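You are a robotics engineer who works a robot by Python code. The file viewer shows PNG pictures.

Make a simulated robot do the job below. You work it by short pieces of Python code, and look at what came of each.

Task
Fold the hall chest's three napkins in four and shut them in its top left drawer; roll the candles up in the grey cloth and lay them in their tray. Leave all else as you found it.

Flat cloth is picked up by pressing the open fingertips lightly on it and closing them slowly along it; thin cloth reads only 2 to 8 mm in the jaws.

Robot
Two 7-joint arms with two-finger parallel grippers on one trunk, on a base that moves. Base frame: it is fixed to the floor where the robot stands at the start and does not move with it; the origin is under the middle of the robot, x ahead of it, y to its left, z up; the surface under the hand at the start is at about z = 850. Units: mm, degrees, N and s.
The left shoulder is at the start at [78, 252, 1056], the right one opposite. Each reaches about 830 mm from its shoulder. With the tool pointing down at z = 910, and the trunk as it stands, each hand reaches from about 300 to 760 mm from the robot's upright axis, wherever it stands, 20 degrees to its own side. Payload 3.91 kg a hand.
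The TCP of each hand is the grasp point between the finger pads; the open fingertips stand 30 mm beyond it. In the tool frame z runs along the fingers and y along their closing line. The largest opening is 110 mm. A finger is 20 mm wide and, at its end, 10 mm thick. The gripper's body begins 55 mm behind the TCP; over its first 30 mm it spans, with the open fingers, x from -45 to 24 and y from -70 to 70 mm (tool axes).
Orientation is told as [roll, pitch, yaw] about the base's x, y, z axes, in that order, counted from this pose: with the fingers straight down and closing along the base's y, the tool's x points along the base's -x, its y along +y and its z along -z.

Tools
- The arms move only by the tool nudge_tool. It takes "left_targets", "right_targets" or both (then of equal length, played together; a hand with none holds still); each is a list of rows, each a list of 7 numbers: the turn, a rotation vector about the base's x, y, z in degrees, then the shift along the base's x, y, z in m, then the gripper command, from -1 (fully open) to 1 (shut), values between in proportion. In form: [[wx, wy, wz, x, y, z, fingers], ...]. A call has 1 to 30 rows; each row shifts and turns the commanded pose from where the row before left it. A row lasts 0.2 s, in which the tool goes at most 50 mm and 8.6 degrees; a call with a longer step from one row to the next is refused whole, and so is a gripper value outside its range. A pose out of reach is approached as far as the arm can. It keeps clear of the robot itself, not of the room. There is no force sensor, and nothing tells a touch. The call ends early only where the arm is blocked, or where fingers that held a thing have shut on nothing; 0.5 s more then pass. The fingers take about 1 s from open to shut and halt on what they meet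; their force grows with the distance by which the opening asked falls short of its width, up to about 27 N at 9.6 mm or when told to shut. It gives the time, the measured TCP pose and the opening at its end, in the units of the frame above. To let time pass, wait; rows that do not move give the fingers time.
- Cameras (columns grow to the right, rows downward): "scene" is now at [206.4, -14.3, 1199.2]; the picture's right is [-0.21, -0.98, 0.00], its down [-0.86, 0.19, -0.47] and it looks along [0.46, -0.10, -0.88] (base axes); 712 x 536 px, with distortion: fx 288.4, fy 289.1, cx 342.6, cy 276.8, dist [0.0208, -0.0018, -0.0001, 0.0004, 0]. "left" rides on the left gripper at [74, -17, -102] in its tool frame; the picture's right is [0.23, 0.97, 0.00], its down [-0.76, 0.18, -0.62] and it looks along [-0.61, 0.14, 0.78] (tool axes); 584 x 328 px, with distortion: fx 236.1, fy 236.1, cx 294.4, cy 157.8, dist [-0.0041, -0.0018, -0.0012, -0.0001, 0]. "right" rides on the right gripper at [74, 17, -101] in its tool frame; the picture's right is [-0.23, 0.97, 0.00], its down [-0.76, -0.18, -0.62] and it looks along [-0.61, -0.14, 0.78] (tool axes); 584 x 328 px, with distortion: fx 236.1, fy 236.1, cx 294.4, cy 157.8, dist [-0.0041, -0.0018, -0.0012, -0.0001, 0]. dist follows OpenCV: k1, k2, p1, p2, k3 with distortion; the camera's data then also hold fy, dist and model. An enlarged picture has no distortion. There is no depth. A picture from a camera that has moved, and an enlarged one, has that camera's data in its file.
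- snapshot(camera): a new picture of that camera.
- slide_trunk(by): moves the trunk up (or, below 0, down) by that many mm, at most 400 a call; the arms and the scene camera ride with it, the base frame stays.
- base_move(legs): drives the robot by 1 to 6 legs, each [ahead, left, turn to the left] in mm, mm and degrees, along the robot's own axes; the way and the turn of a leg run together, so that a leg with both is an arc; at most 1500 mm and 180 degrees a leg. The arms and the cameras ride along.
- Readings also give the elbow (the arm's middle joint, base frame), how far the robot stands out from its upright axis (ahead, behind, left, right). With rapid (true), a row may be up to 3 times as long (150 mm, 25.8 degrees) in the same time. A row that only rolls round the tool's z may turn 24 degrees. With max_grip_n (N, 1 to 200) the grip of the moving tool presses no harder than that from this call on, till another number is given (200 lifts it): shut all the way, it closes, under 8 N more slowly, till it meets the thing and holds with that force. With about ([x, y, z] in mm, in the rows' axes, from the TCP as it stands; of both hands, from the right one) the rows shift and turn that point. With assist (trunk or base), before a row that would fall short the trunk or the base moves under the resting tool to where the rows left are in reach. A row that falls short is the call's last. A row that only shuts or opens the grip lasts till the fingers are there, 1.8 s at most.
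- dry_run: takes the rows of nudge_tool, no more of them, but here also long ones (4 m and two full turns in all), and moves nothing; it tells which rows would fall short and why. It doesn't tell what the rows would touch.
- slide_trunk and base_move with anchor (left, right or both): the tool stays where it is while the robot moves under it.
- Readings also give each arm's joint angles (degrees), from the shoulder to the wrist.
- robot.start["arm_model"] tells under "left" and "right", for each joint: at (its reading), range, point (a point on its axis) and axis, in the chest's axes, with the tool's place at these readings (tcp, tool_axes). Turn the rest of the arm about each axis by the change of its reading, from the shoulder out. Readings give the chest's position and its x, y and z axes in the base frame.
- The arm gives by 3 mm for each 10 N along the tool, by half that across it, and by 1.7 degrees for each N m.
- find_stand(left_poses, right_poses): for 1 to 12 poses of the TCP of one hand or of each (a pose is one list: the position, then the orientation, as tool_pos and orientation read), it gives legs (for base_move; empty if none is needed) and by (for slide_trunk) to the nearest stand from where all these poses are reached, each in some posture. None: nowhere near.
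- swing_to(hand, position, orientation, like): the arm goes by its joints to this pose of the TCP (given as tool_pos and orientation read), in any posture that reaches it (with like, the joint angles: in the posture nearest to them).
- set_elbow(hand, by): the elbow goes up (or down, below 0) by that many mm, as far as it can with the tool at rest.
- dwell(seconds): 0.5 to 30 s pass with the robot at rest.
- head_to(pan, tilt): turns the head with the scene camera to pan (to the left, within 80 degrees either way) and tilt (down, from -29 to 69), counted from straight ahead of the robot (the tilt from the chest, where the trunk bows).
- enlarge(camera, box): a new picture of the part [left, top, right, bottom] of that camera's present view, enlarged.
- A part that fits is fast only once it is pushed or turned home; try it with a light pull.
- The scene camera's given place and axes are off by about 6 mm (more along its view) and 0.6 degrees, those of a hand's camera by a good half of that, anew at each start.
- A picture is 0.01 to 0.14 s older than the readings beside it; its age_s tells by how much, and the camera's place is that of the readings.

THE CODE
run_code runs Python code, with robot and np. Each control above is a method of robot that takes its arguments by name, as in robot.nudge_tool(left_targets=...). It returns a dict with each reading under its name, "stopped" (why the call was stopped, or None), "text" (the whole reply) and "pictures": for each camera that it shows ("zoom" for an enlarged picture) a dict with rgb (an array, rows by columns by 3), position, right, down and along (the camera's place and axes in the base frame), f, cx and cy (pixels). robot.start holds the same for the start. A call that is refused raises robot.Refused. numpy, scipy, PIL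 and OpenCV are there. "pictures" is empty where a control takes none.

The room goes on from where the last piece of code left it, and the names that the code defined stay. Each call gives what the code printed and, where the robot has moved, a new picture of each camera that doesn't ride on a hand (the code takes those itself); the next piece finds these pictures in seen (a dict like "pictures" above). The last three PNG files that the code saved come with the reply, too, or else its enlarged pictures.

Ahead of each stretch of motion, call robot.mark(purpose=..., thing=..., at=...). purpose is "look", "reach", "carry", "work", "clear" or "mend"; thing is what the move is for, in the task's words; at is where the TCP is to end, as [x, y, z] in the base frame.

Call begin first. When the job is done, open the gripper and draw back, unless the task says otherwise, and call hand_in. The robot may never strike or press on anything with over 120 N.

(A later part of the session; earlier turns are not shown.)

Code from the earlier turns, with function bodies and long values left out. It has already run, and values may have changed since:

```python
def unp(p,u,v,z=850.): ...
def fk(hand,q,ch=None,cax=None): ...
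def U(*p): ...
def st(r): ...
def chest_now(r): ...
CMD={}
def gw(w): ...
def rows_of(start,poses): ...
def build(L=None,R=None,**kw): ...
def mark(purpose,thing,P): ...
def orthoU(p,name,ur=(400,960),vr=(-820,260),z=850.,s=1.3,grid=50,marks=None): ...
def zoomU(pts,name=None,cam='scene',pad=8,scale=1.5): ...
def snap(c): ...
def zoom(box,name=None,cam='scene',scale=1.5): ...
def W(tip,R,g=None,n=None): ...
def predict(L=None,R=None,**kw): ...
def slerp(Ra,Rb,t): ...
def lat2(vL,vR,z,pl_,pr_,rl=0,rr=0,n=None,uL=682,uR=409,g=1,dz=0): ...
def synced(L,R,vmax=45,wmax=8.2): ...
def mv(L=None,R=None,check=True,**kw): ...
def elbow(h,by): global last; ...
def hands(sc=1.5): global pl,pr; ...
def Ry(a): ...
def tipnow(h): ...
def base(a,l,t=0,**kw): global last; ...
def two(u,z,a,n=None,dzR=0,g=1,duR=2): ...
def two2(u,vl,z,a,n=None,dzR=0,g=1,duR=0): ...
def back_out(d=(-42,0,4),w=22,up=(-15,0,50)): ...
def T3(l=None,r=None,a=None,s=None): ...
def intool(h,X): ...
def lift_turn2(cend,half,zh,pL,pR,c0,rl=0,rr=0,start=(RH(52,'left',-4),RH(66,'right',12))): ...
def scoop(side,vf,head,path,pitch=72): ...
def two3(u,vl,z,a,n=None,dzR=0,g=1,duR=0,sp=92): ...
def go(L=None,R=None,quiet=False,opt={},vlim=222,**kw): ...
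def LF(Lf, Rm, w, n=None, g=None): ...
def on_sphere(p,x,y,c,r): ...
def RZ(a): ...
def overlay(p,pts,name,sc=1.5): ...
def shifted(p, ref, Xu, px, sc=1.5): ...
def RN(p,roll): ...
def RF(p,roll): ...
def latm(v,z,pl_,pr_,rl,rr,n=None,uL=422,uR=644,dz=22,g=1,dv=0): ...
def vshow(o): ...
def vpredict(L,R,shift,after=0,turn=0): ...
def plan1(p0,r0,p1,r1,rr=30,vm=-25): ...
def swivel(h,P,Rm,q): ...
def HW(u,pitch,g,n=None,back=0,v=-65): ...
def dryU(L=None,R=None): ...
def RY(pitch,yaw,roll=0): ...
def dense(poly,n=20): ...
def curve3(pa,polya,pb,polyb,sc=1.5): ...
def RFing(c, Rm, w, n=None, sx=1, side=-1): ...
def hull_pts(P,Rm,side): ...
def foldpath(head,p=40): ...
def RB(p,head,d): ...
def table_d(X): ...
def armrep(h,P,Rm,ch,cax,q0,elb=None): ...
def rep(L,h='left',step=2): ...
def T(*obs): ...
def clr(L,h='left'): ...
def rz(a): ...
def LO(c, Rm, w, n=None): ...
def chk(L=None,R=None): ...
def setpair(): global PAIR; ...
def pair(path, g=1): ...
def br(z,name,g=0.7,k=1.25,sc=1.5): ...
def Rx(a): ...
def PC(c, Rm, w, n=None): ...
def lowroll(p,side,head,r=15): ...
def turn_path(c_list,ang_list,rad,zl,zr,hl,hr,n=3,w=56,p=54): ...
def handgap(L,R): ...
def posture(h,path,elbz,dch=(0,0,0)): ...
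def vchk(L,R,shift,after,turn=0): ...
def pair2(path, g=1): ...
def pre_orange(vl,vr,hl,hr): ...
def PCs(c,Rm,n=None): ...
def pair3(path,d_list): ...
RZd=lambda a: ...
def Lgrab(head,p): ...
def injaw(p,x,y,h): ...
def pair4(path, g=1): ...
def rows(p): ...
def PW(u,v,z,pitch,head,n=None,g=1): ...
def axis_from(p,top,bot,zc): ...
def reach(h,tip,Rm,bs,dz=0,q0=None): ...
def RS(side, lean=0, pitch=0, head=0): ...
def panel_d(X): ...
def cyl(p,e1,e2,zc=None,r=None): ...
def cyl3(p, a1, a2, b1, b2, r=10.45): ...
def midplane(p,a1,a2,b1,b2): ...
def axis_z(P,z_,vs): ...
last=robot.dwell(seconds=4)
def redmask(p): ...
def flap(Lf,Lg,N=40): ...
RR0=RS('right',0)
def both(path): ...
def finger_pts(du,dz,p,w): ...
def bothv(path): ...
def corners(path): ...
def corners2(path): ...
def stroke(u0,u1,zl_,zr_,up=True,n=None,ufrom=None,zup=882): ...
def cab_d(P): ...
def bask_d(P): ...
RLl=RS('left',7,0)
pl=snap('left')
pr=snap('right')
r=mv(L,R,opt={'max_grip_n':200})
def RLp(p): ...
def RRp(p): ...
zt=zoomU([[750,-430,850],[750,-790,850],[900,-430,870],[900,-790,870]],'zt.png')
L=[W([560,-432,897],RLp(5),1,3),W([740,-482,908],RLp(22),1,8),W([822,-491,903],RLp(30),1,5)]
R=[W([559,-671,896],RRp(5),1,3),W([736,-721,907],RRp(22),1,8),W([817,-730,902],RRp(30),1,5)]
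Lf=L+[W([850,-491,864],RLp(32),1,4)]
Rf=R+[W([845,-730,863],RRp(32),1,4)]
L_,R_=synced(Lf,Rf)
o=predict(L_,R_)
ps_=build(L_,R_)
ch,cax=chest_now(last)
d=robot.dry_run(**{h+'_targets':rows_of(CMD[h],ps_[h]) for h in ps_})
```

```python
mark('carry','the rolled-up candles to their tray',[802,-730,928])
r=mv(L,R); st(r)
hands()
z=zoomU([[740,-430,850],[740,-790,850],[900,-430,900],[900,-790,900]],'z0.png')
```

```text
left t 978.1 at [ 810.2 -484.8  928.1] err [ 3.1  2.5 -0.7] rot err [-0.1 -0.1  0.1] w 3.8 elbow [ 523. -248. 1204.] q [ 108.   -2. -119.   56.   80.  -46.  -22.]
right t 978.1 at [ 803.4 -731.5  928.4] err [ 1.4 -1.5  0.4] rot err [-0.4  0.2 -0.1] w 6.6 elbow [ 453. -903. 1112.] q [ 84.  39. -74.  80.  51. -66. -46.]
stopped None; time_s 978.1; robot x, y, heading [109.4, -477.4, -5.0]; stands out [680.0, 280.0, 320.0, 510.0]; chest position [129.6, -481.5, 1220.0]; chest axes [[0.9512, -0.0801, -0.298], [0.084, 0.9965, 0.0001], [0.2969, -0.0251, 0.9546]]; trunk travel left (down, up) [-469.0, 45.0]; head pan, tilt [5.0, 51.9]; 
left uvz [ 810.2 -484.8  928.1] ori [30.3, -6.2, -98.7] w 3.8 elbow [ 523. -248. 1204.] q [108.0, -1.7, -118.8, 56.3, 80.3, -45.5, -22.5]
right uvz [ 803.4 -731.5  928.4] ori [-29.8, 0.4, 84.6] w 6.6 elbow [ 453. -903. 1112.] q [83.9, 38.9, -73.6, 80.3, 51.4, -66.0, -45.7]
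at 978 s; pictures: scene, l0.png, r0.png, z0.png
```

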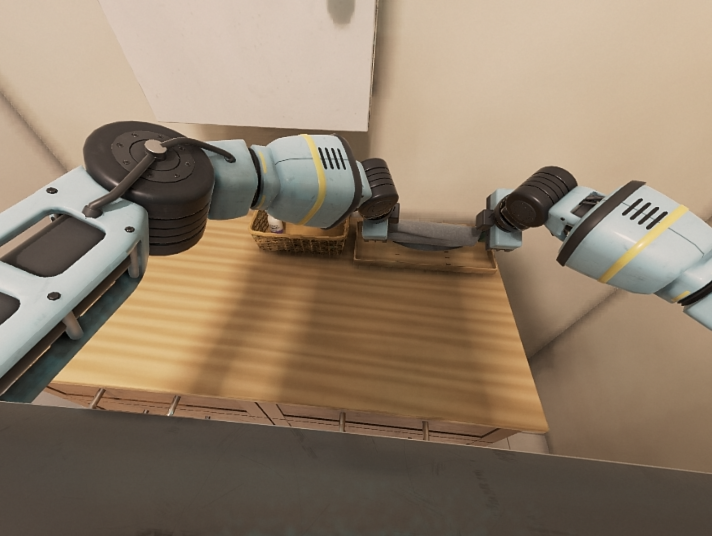

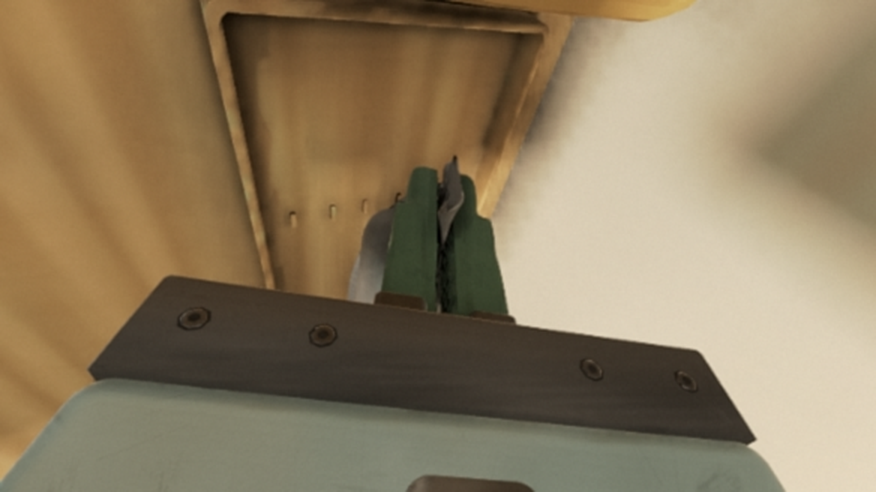

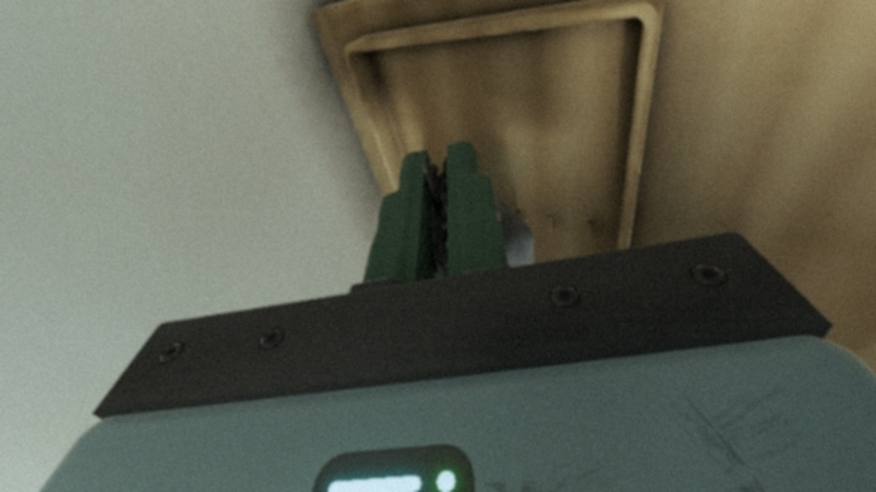

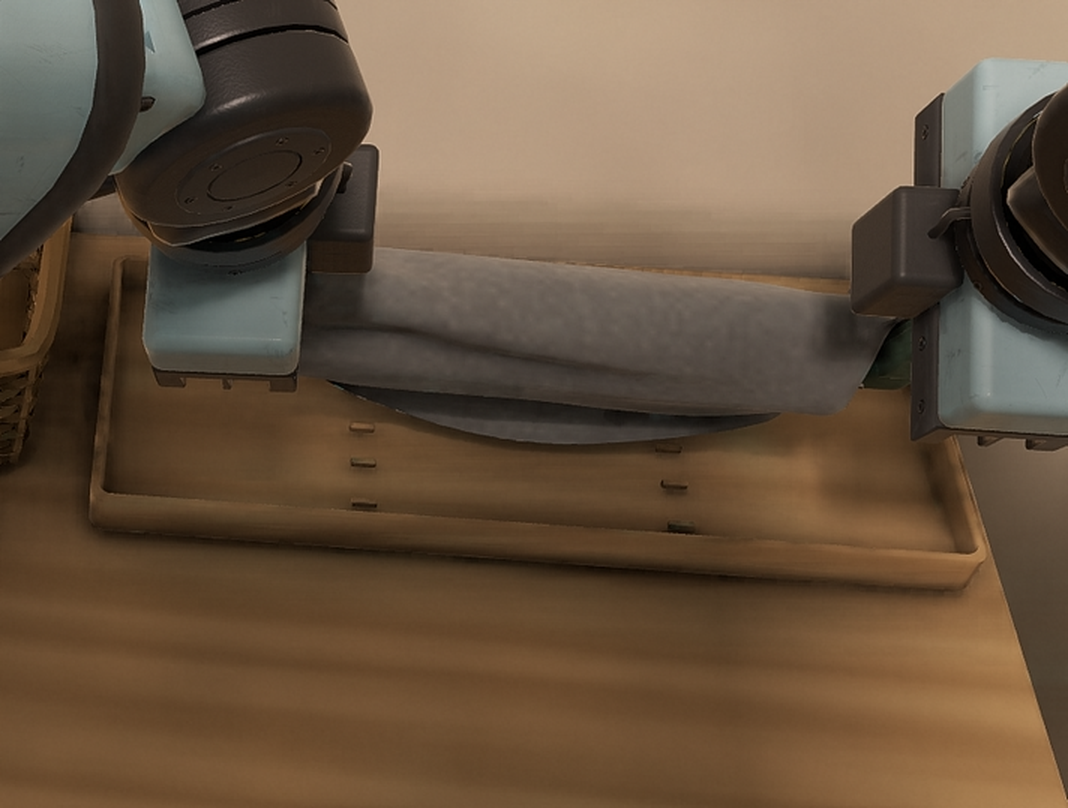

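```python
for nm,p_,pts in (('left',pl,[(222,14),(545,28),(272,270)]),('right',pr,[(352,52),(643,17),(620,240)])):
    print(nm,[U(unp(p_,x/1.5,y/1.5,869)).round(1).tolist() for x,y in pts])
print('tail',[U(unp(z,580/1.5,446/1.5,zz)).round(1).tolist() for zz in (860,870,880,890)])
print('far',[U(unp(z,600/1.5,266/1.5,zz)).round(1).tolist() for zz in (920,930,940)],'near',[U(unp(z,600/1.5,407/1.5,zz)).round(1).tolist() for zz in (890,900,910)])
print(T((z,103,492),(pl,222,14)),T((z,975,552),(pr,643,17)))
```

```text
left [[758.4, -439.7, 869.0], [882.8, -435.3, 869.0], [759.2, -558.0, 869.0]]
right [[877.3, -772.4, 869.0], [753.9, -770.2, 869.0], [753.7, -681.0, 869.0]]
tail [[808.4, -632.4, 860.0], [798.7, -629.1, 870.0], [789.0, -625.8, 880.0], [779.3, -622.5, 890.0]]
far [[845.9, -629.1, 920.0], [834.1, -625.4, 930.0], [822.4, -621.7, 940.0]] near [[800.4, -632.0, 890.0], [790.3, -628.5, 900.0], [780.2, -624.9, 910.0]]
(array([ 759.8, -443.8,  865.1]), array([3., 3.])) (array([ 755. , -769.4,  871.8]), array([2., 2.]))
at 978 s; pictures: none, as the robot has not moved
```

```python
mark('carry','the rolled-up candles into their tray',[822,-729,890])
L=[W([826,-492,885],RLp(30),1,2),W([842,-492,865.5],RLp(31),1,4)]
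R=[W([822,-729.5,884],RRp(30),1,2),W([838,-729.5,864],RRp(31),1,4)]
r=mv(L,R); st(r)
hands()
z=zoomU([[740,-430,850],[740,-790,850],[900,-430,900],[900,-790,900]],'z0.png')
```

```text
left t 979.8 at [ 828.9 -485.7  890.9] err [ 2.2  2.6 -0.1] rot err [ 0.1 -0.1  0.3] w 3.8 elbow [ 516. -273. 1165.] q [ 101.   -6. -118.   44.   80.  -43.  -29.]
right t 979.8 at [ 824.5 -732.2  890.7] err [ 1.9 -2.7  1. ] rot err [-0.3  0.2 -0.5] w 6.6 elbow [ 461. -882. 1096.] q [ 82.  35. -74.  71.  50. -60. -48.]
stopped None; time_s 979.8; robot x, y, heading [109.4, -477.4, -5.0]; stands out [700.0, 280.0, 310.0, 490.0]; chest position [129.6, -481.4, 1220.0]; chest axes [[0.9512, -0.0802, -0.2979], [0.084, 0.9965, 0.0], [0.2969, -0.025, 0.9546]]; trunk travel left (down, up) [-469.0, 45.0]; head pan, tilt [5.0, 51.9]; 
left uvz [ 828.9 -485.7  890.9] ori [31.3, -5.9, -98.6] w 3.8 elbow [ 516. -273. 1165.] q [101.2, -6.0, -118.0, 43.5, 80.4, -42.8, -29.1]
right uvz [ 824.5 -732.2  890.7] ori [-30.8, 0.3, 84.2] w 6.6 elbow [ 461. -882. 1096.] q [81.6, 34.6, -73.9, 71.0, 49.6, -59.8, -48.2]
at 980 s; pictures: scene, l0.png, r0.png, z0.png
```

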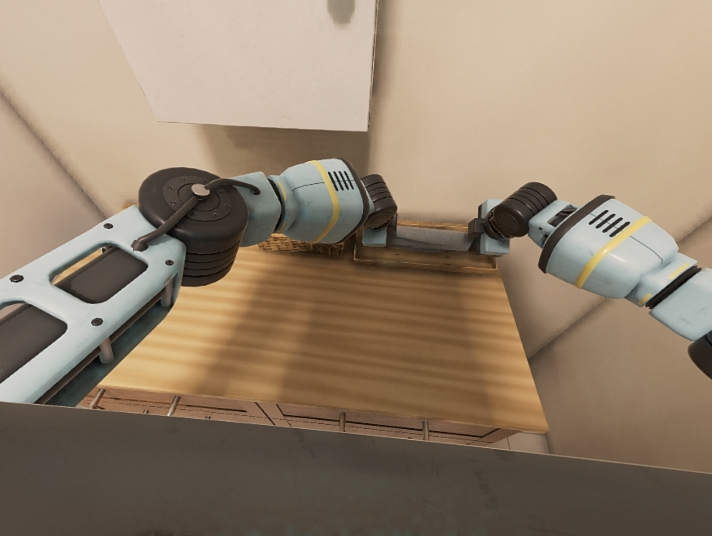

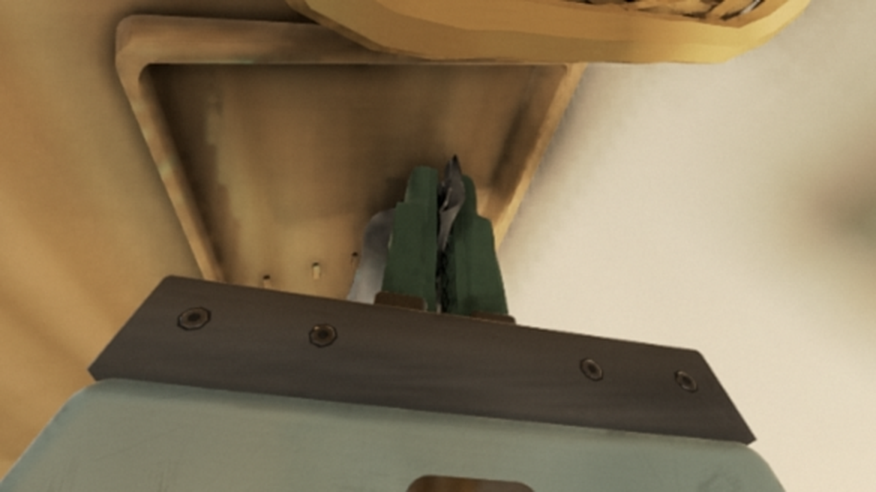

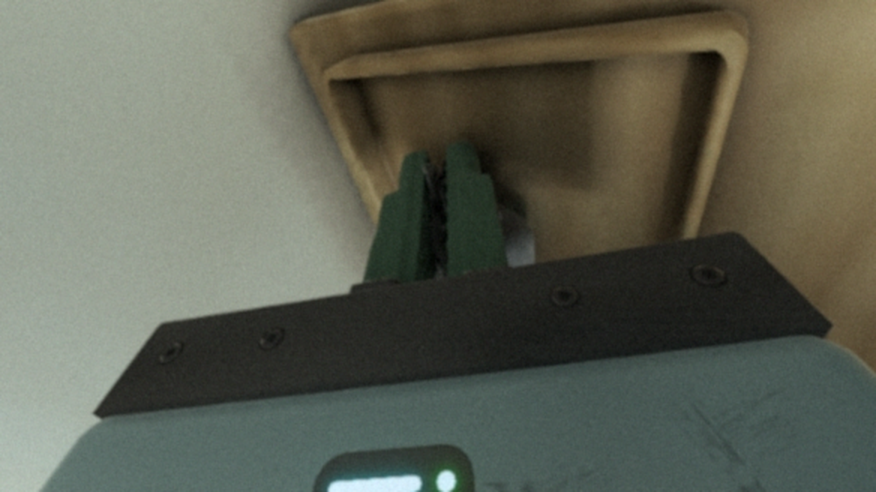

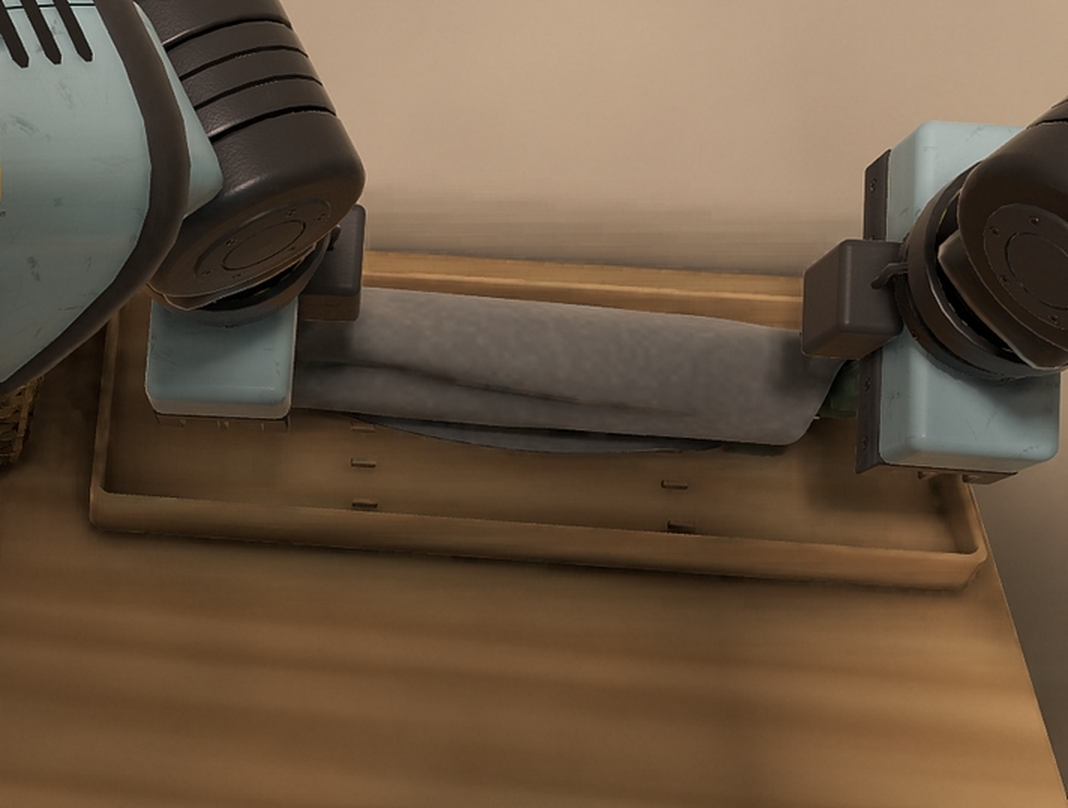

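```python
mark('clear','the rolled-up candles in their tray',[805,-742,935])
L=[W([841.5,-492,863],RLp(31),1,1),W([840,-491,868],RLp(31),gw(30),4),W([838,-485,875],RLp(31),gw(48),2),W([812,-476,918],RLp(29),gw(56),3)]
R=[W([837.5,-729.5,861.5],RRp(31),1,1),W([836,-730.5,867],RRp(31),gw(30),4),W([834,-736,874],RRp(31),gw(48),2),W([808,-745,917],RRp(29),gw(56),3)]
r=mv(L,R); st(r)
hands()
z=zoomU([[740,-430,850],[740,-790,850],[900,-430,900],[900,-790,900]],'z0.png')
```

```text
left t 982.9 at [ 799.3 -472.1  943.6] err [ 1.8  0.3 -0.4] rot err [-0.3 -0.  -0.1] w 56.3 elbow [ 524. -227. 1222.] q [ 111.    2. -119.   63.   81.  -47.  -21.]
right t 982.9 at [ 795.1 -745.8  943.7] err [ 1.6 -0.8  0.5] rot err [-0.1 -0.2  0. ] w 56.0 elbow [ 447. -918. 1122.] q [ 85.  42. -74.  83.  54. -67. -46.]
stopped None; time_s 982.9; robot x, y, heading [109.4, -477.4, -5.0]; stands out [690.0, 280.0, 320.0, 530.0]; chest position [129.4, -481.4, 1220.0]; chest axes [[0.9513, -0.0802, -0.2977], [0.084, 0.9965, 0.0], [0.2967, -0.025, 0.9547]]; trunk travel left (down, up) [-469.0, 45.0]; head pan, tilt [5.0, 51.9]; 
left uvz [ 799.3 -472.1  943.6] ori [29.2, -6.4, -98.8] w 56.3 elbow [ 524. -227. 1222.] q [111.0, 1.9, -118.7, 62.9, 80.6, -46.6, -20.7]
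right uvz [ 795.1 -745.8  943.7] ori [-29.2, 0.1, 84.7] w 56.0 elbow [ 447. -918. 1122.] q [85.2, 42.0, -73.5, 83.1, 54.0, -67.2, -46.5]
at 983 s; pictures: scene, l0.png, r0.png, z0.png
```

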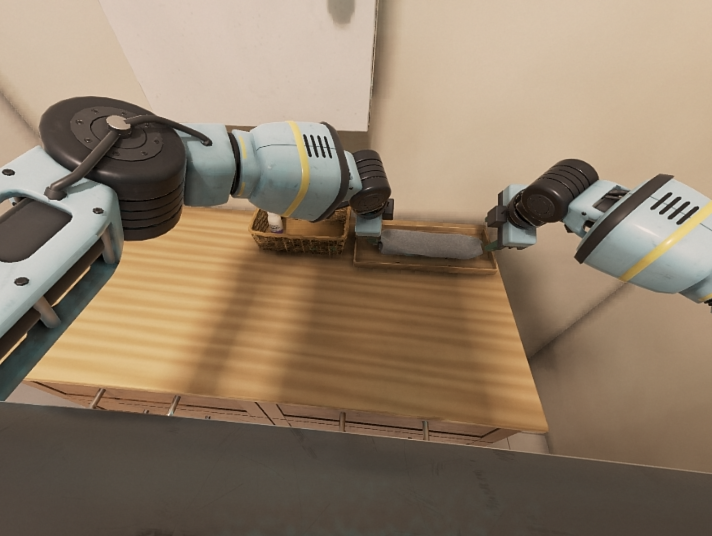

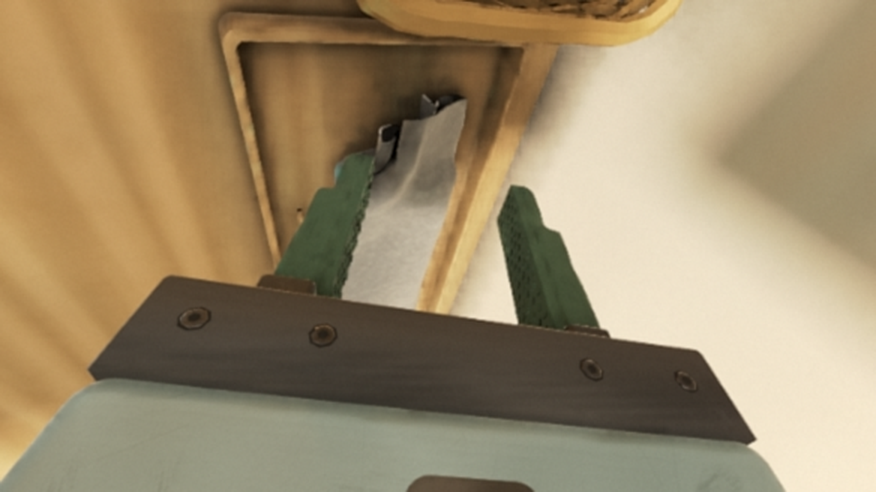

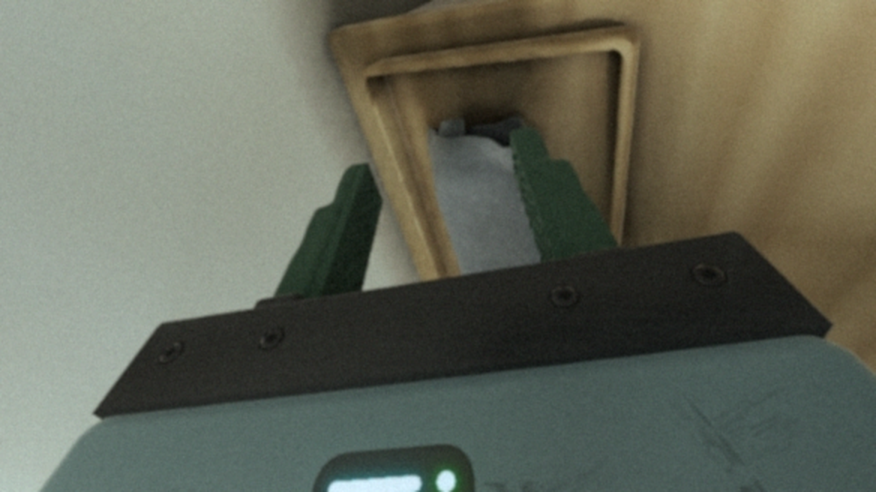

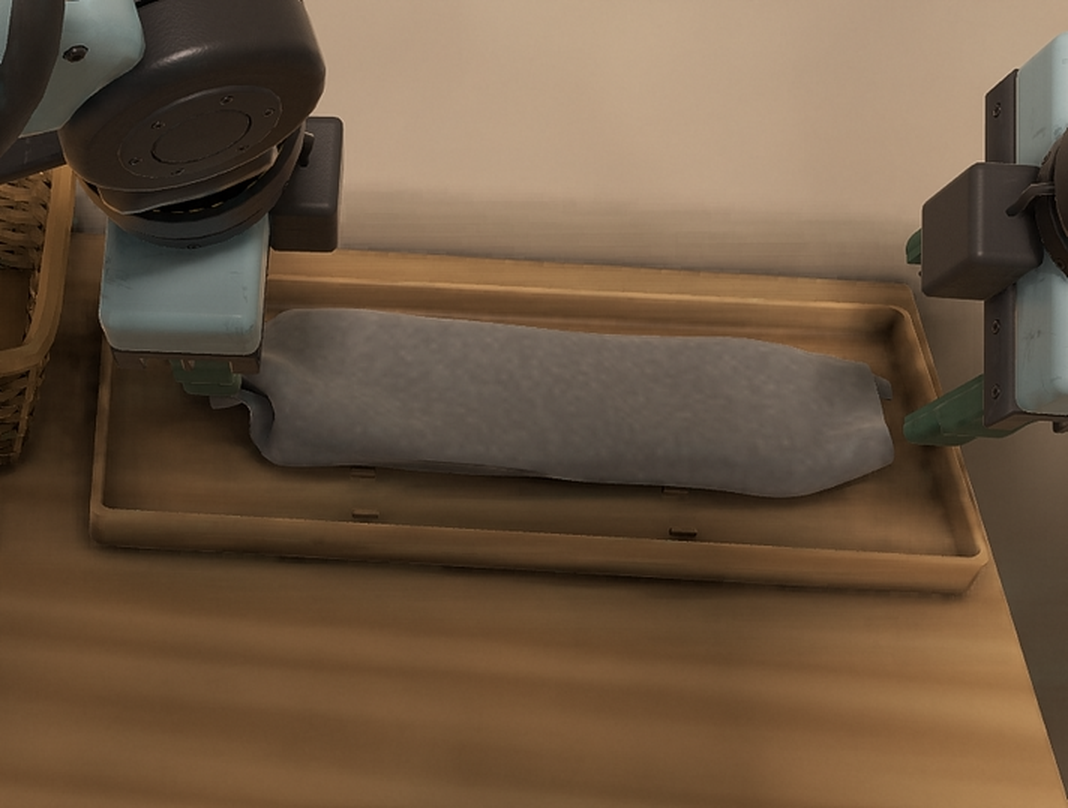

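```python
zl=zoom([225,45,345,125],'zl.png','left'); zr=zoom([260,55,380,125],'zr.png','right')
for nm,(x,y,zz) in dict(trayNL=(103,508,869),trayNR=(976,556,869),trayFR=(897,308,869),far=(560,330,872),near=(620,484,862),tail=(480,471,855),rend=(890,440,865),lend=(212,403,865)).items():
    print(nm,U(unp(z,x/1.5,y/1.5,zz)).round(1))
z2=zoomU([[780,-470,855],[780,-650,855],[830,-470,875],[830,-650,875]],'z2.png')
```

```text
trayNL [ 750.4 -447.1  869. ]
trayNR [ 757.5 -769.9  869. ]
trayFR [ 891.6 -767.9  869. ]
far [ 861.6 -626.4  872. ]
near [ 787.8 -645.3  862. ]
tail [ 796.1 -593.5  855. ]
rend [ 818.5 -752.2  865. ]
lend [ 813.5 -486.6  865. ]
at 983 s; pictures: zl.png, zr.png, z2.png
```

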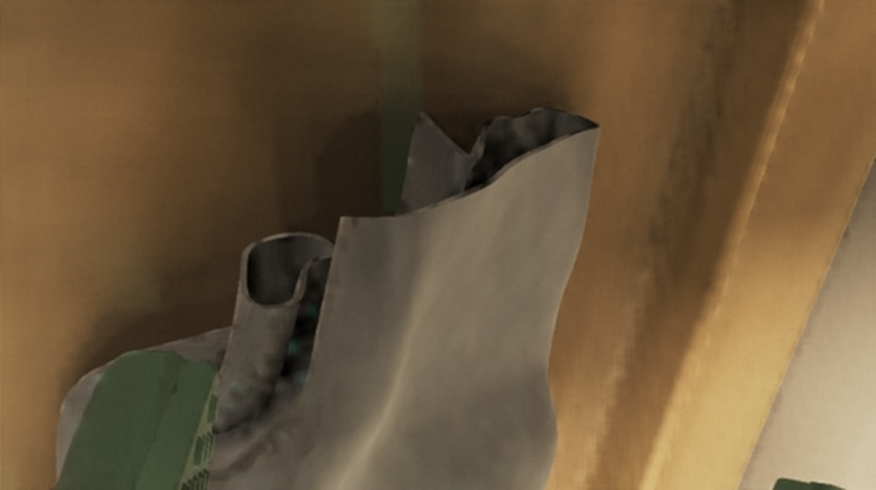

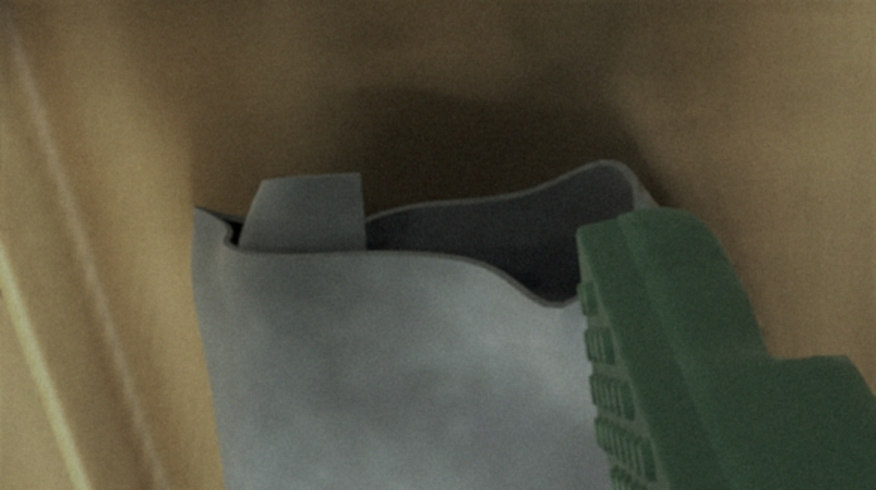

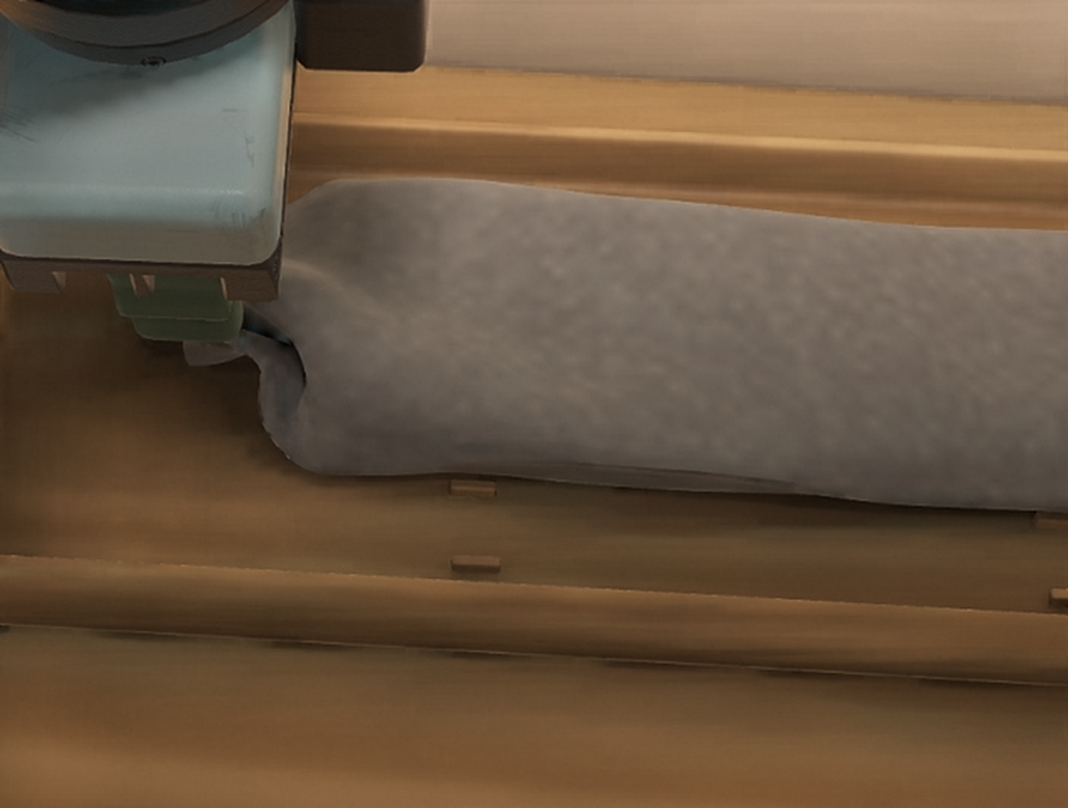

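```python
mark('clear','the candles\' tray',[600,-720,1020])
L=[W([740,-445,960],RS('left',5,24),gw(85),3),W([590,-340,995],RS('left',0,14),-1,5)]
R=[W([740,-740,958],RRp(24),gw(85),3),W([620,-715,990],RRp(14),-1,5)]
chk(L,R)
r=mv(L,R); st(r)
z=zoomU([[740,-180,850],[740,-790,850],[930,-180,900],[930,-790,900]],'z0.png')
z2=zoomU([[420,250,850],[420,-790,850],[400,250,700],[400,-790,700],[600,250,850]],'z2.png')
```

```text
left err 0.0 fore-panel 374 wrist-table/panel [229. 308.] hull panel 202.0 table 123.0 low v None | elbow v -208.0 -68.0 end [ 465.  -68. 1335.] q2 5.0 q4 121.0 q6 -63.0 -49.0 q7 -16.0 -2.0
right err 0.0 fore-panel 356 wrist-table/panel [228. 307.] hull panel 203.0 table 124.0 low v None | elbow v -973.0 -930.0 end [ 404. -973. 1158.] q2 45.0 q4 120.0 q6 -93.0 -71.0 q7 -44.0 -28.0
left t 985.3 at [ 584.5 -339.3 1024.4] err [1.8 0.7 0.3] rot err [-0.3 -0.3  0.1] w 109.5 elbow [ 463.  -70. 1340.] q [ 135.   30. -122.  121.   87.  -62.   -2.]
right t 985.3 at [ 613.6 -715.8 1020. ] err [ 0.9 -0.8  0.9] rot err [-0.2 -0.1 -0.1] w 109.9 elbow [ 403. -973. 1159.] q [ 90.  55. -70. 120.  71. -93. -28.]
stopped None; time_s 985.3; robot x, y, heading [109.4, -477.4, -5.0]; stands out [530.0, 280.0, 470.0, 580.0]; chest position [128.9, -481.1, 1220.4]; chest axes [[0.9517, -0.0802, -0.2963], [0.084, 0.9965, -0.0001], [0.2953, -0.0248, 0.9551]]; trunk travel left (down, up) [-469.0, 45.0]; head pan, tilt [5.0, 51.9]; 
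left uvz [ 584.5 -339.3 1024.4] ori [14.3, -0.3, -95.2] w 109.5 elbow [ 463.  -70. 1340.] q [134.9, 29.8, -122.5, 120.8, 87.1, -61.6, -2.0]
right uvz [ 613.6 -715.8 1020. ] ori [-14.1, 0.2, 84.6] w 109.9 elbow [ 403. -973. 1159.] q [89.5, 54.8, -70.5, 119.8, 70.9, -92.8, -28.0]
at 985 s; pictures: scene, z0.png, z2.png
```

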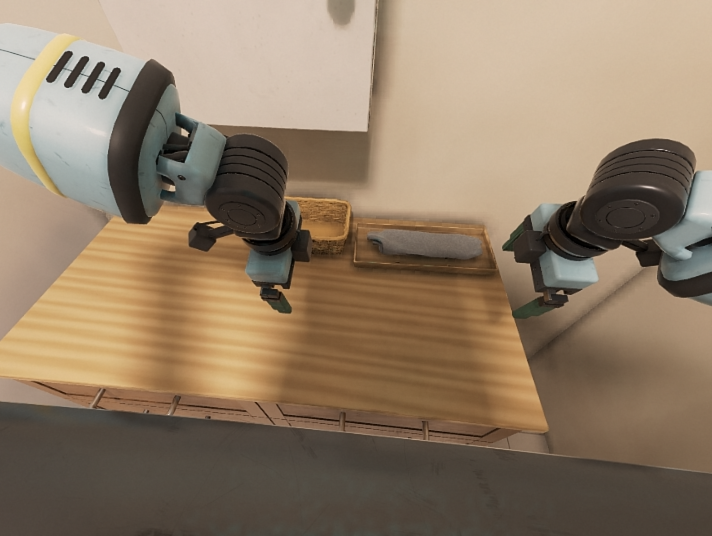

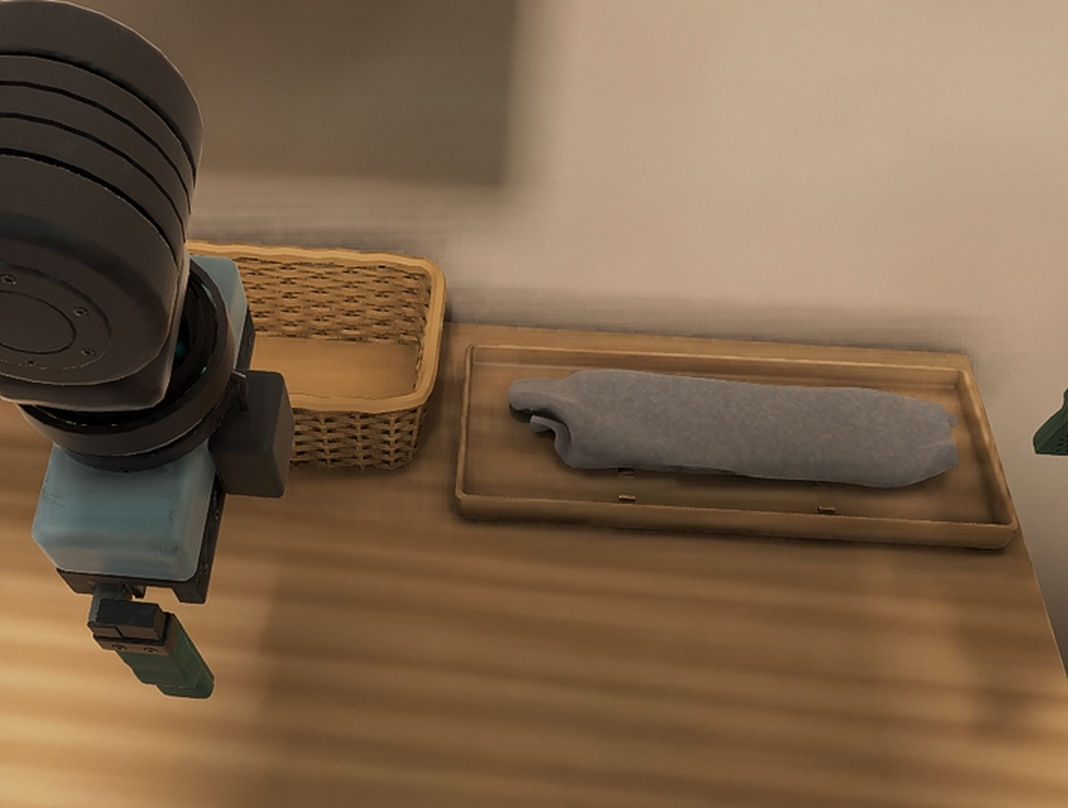

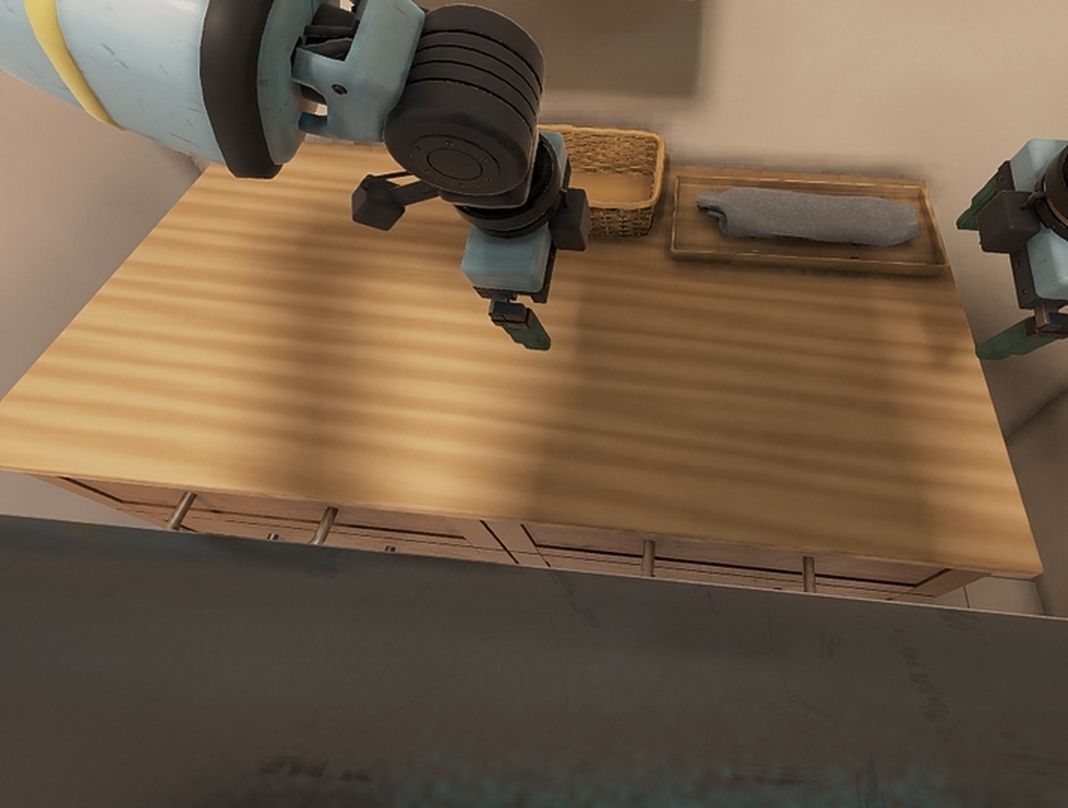

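Request:
hand_in()

```text
Handed in.
```

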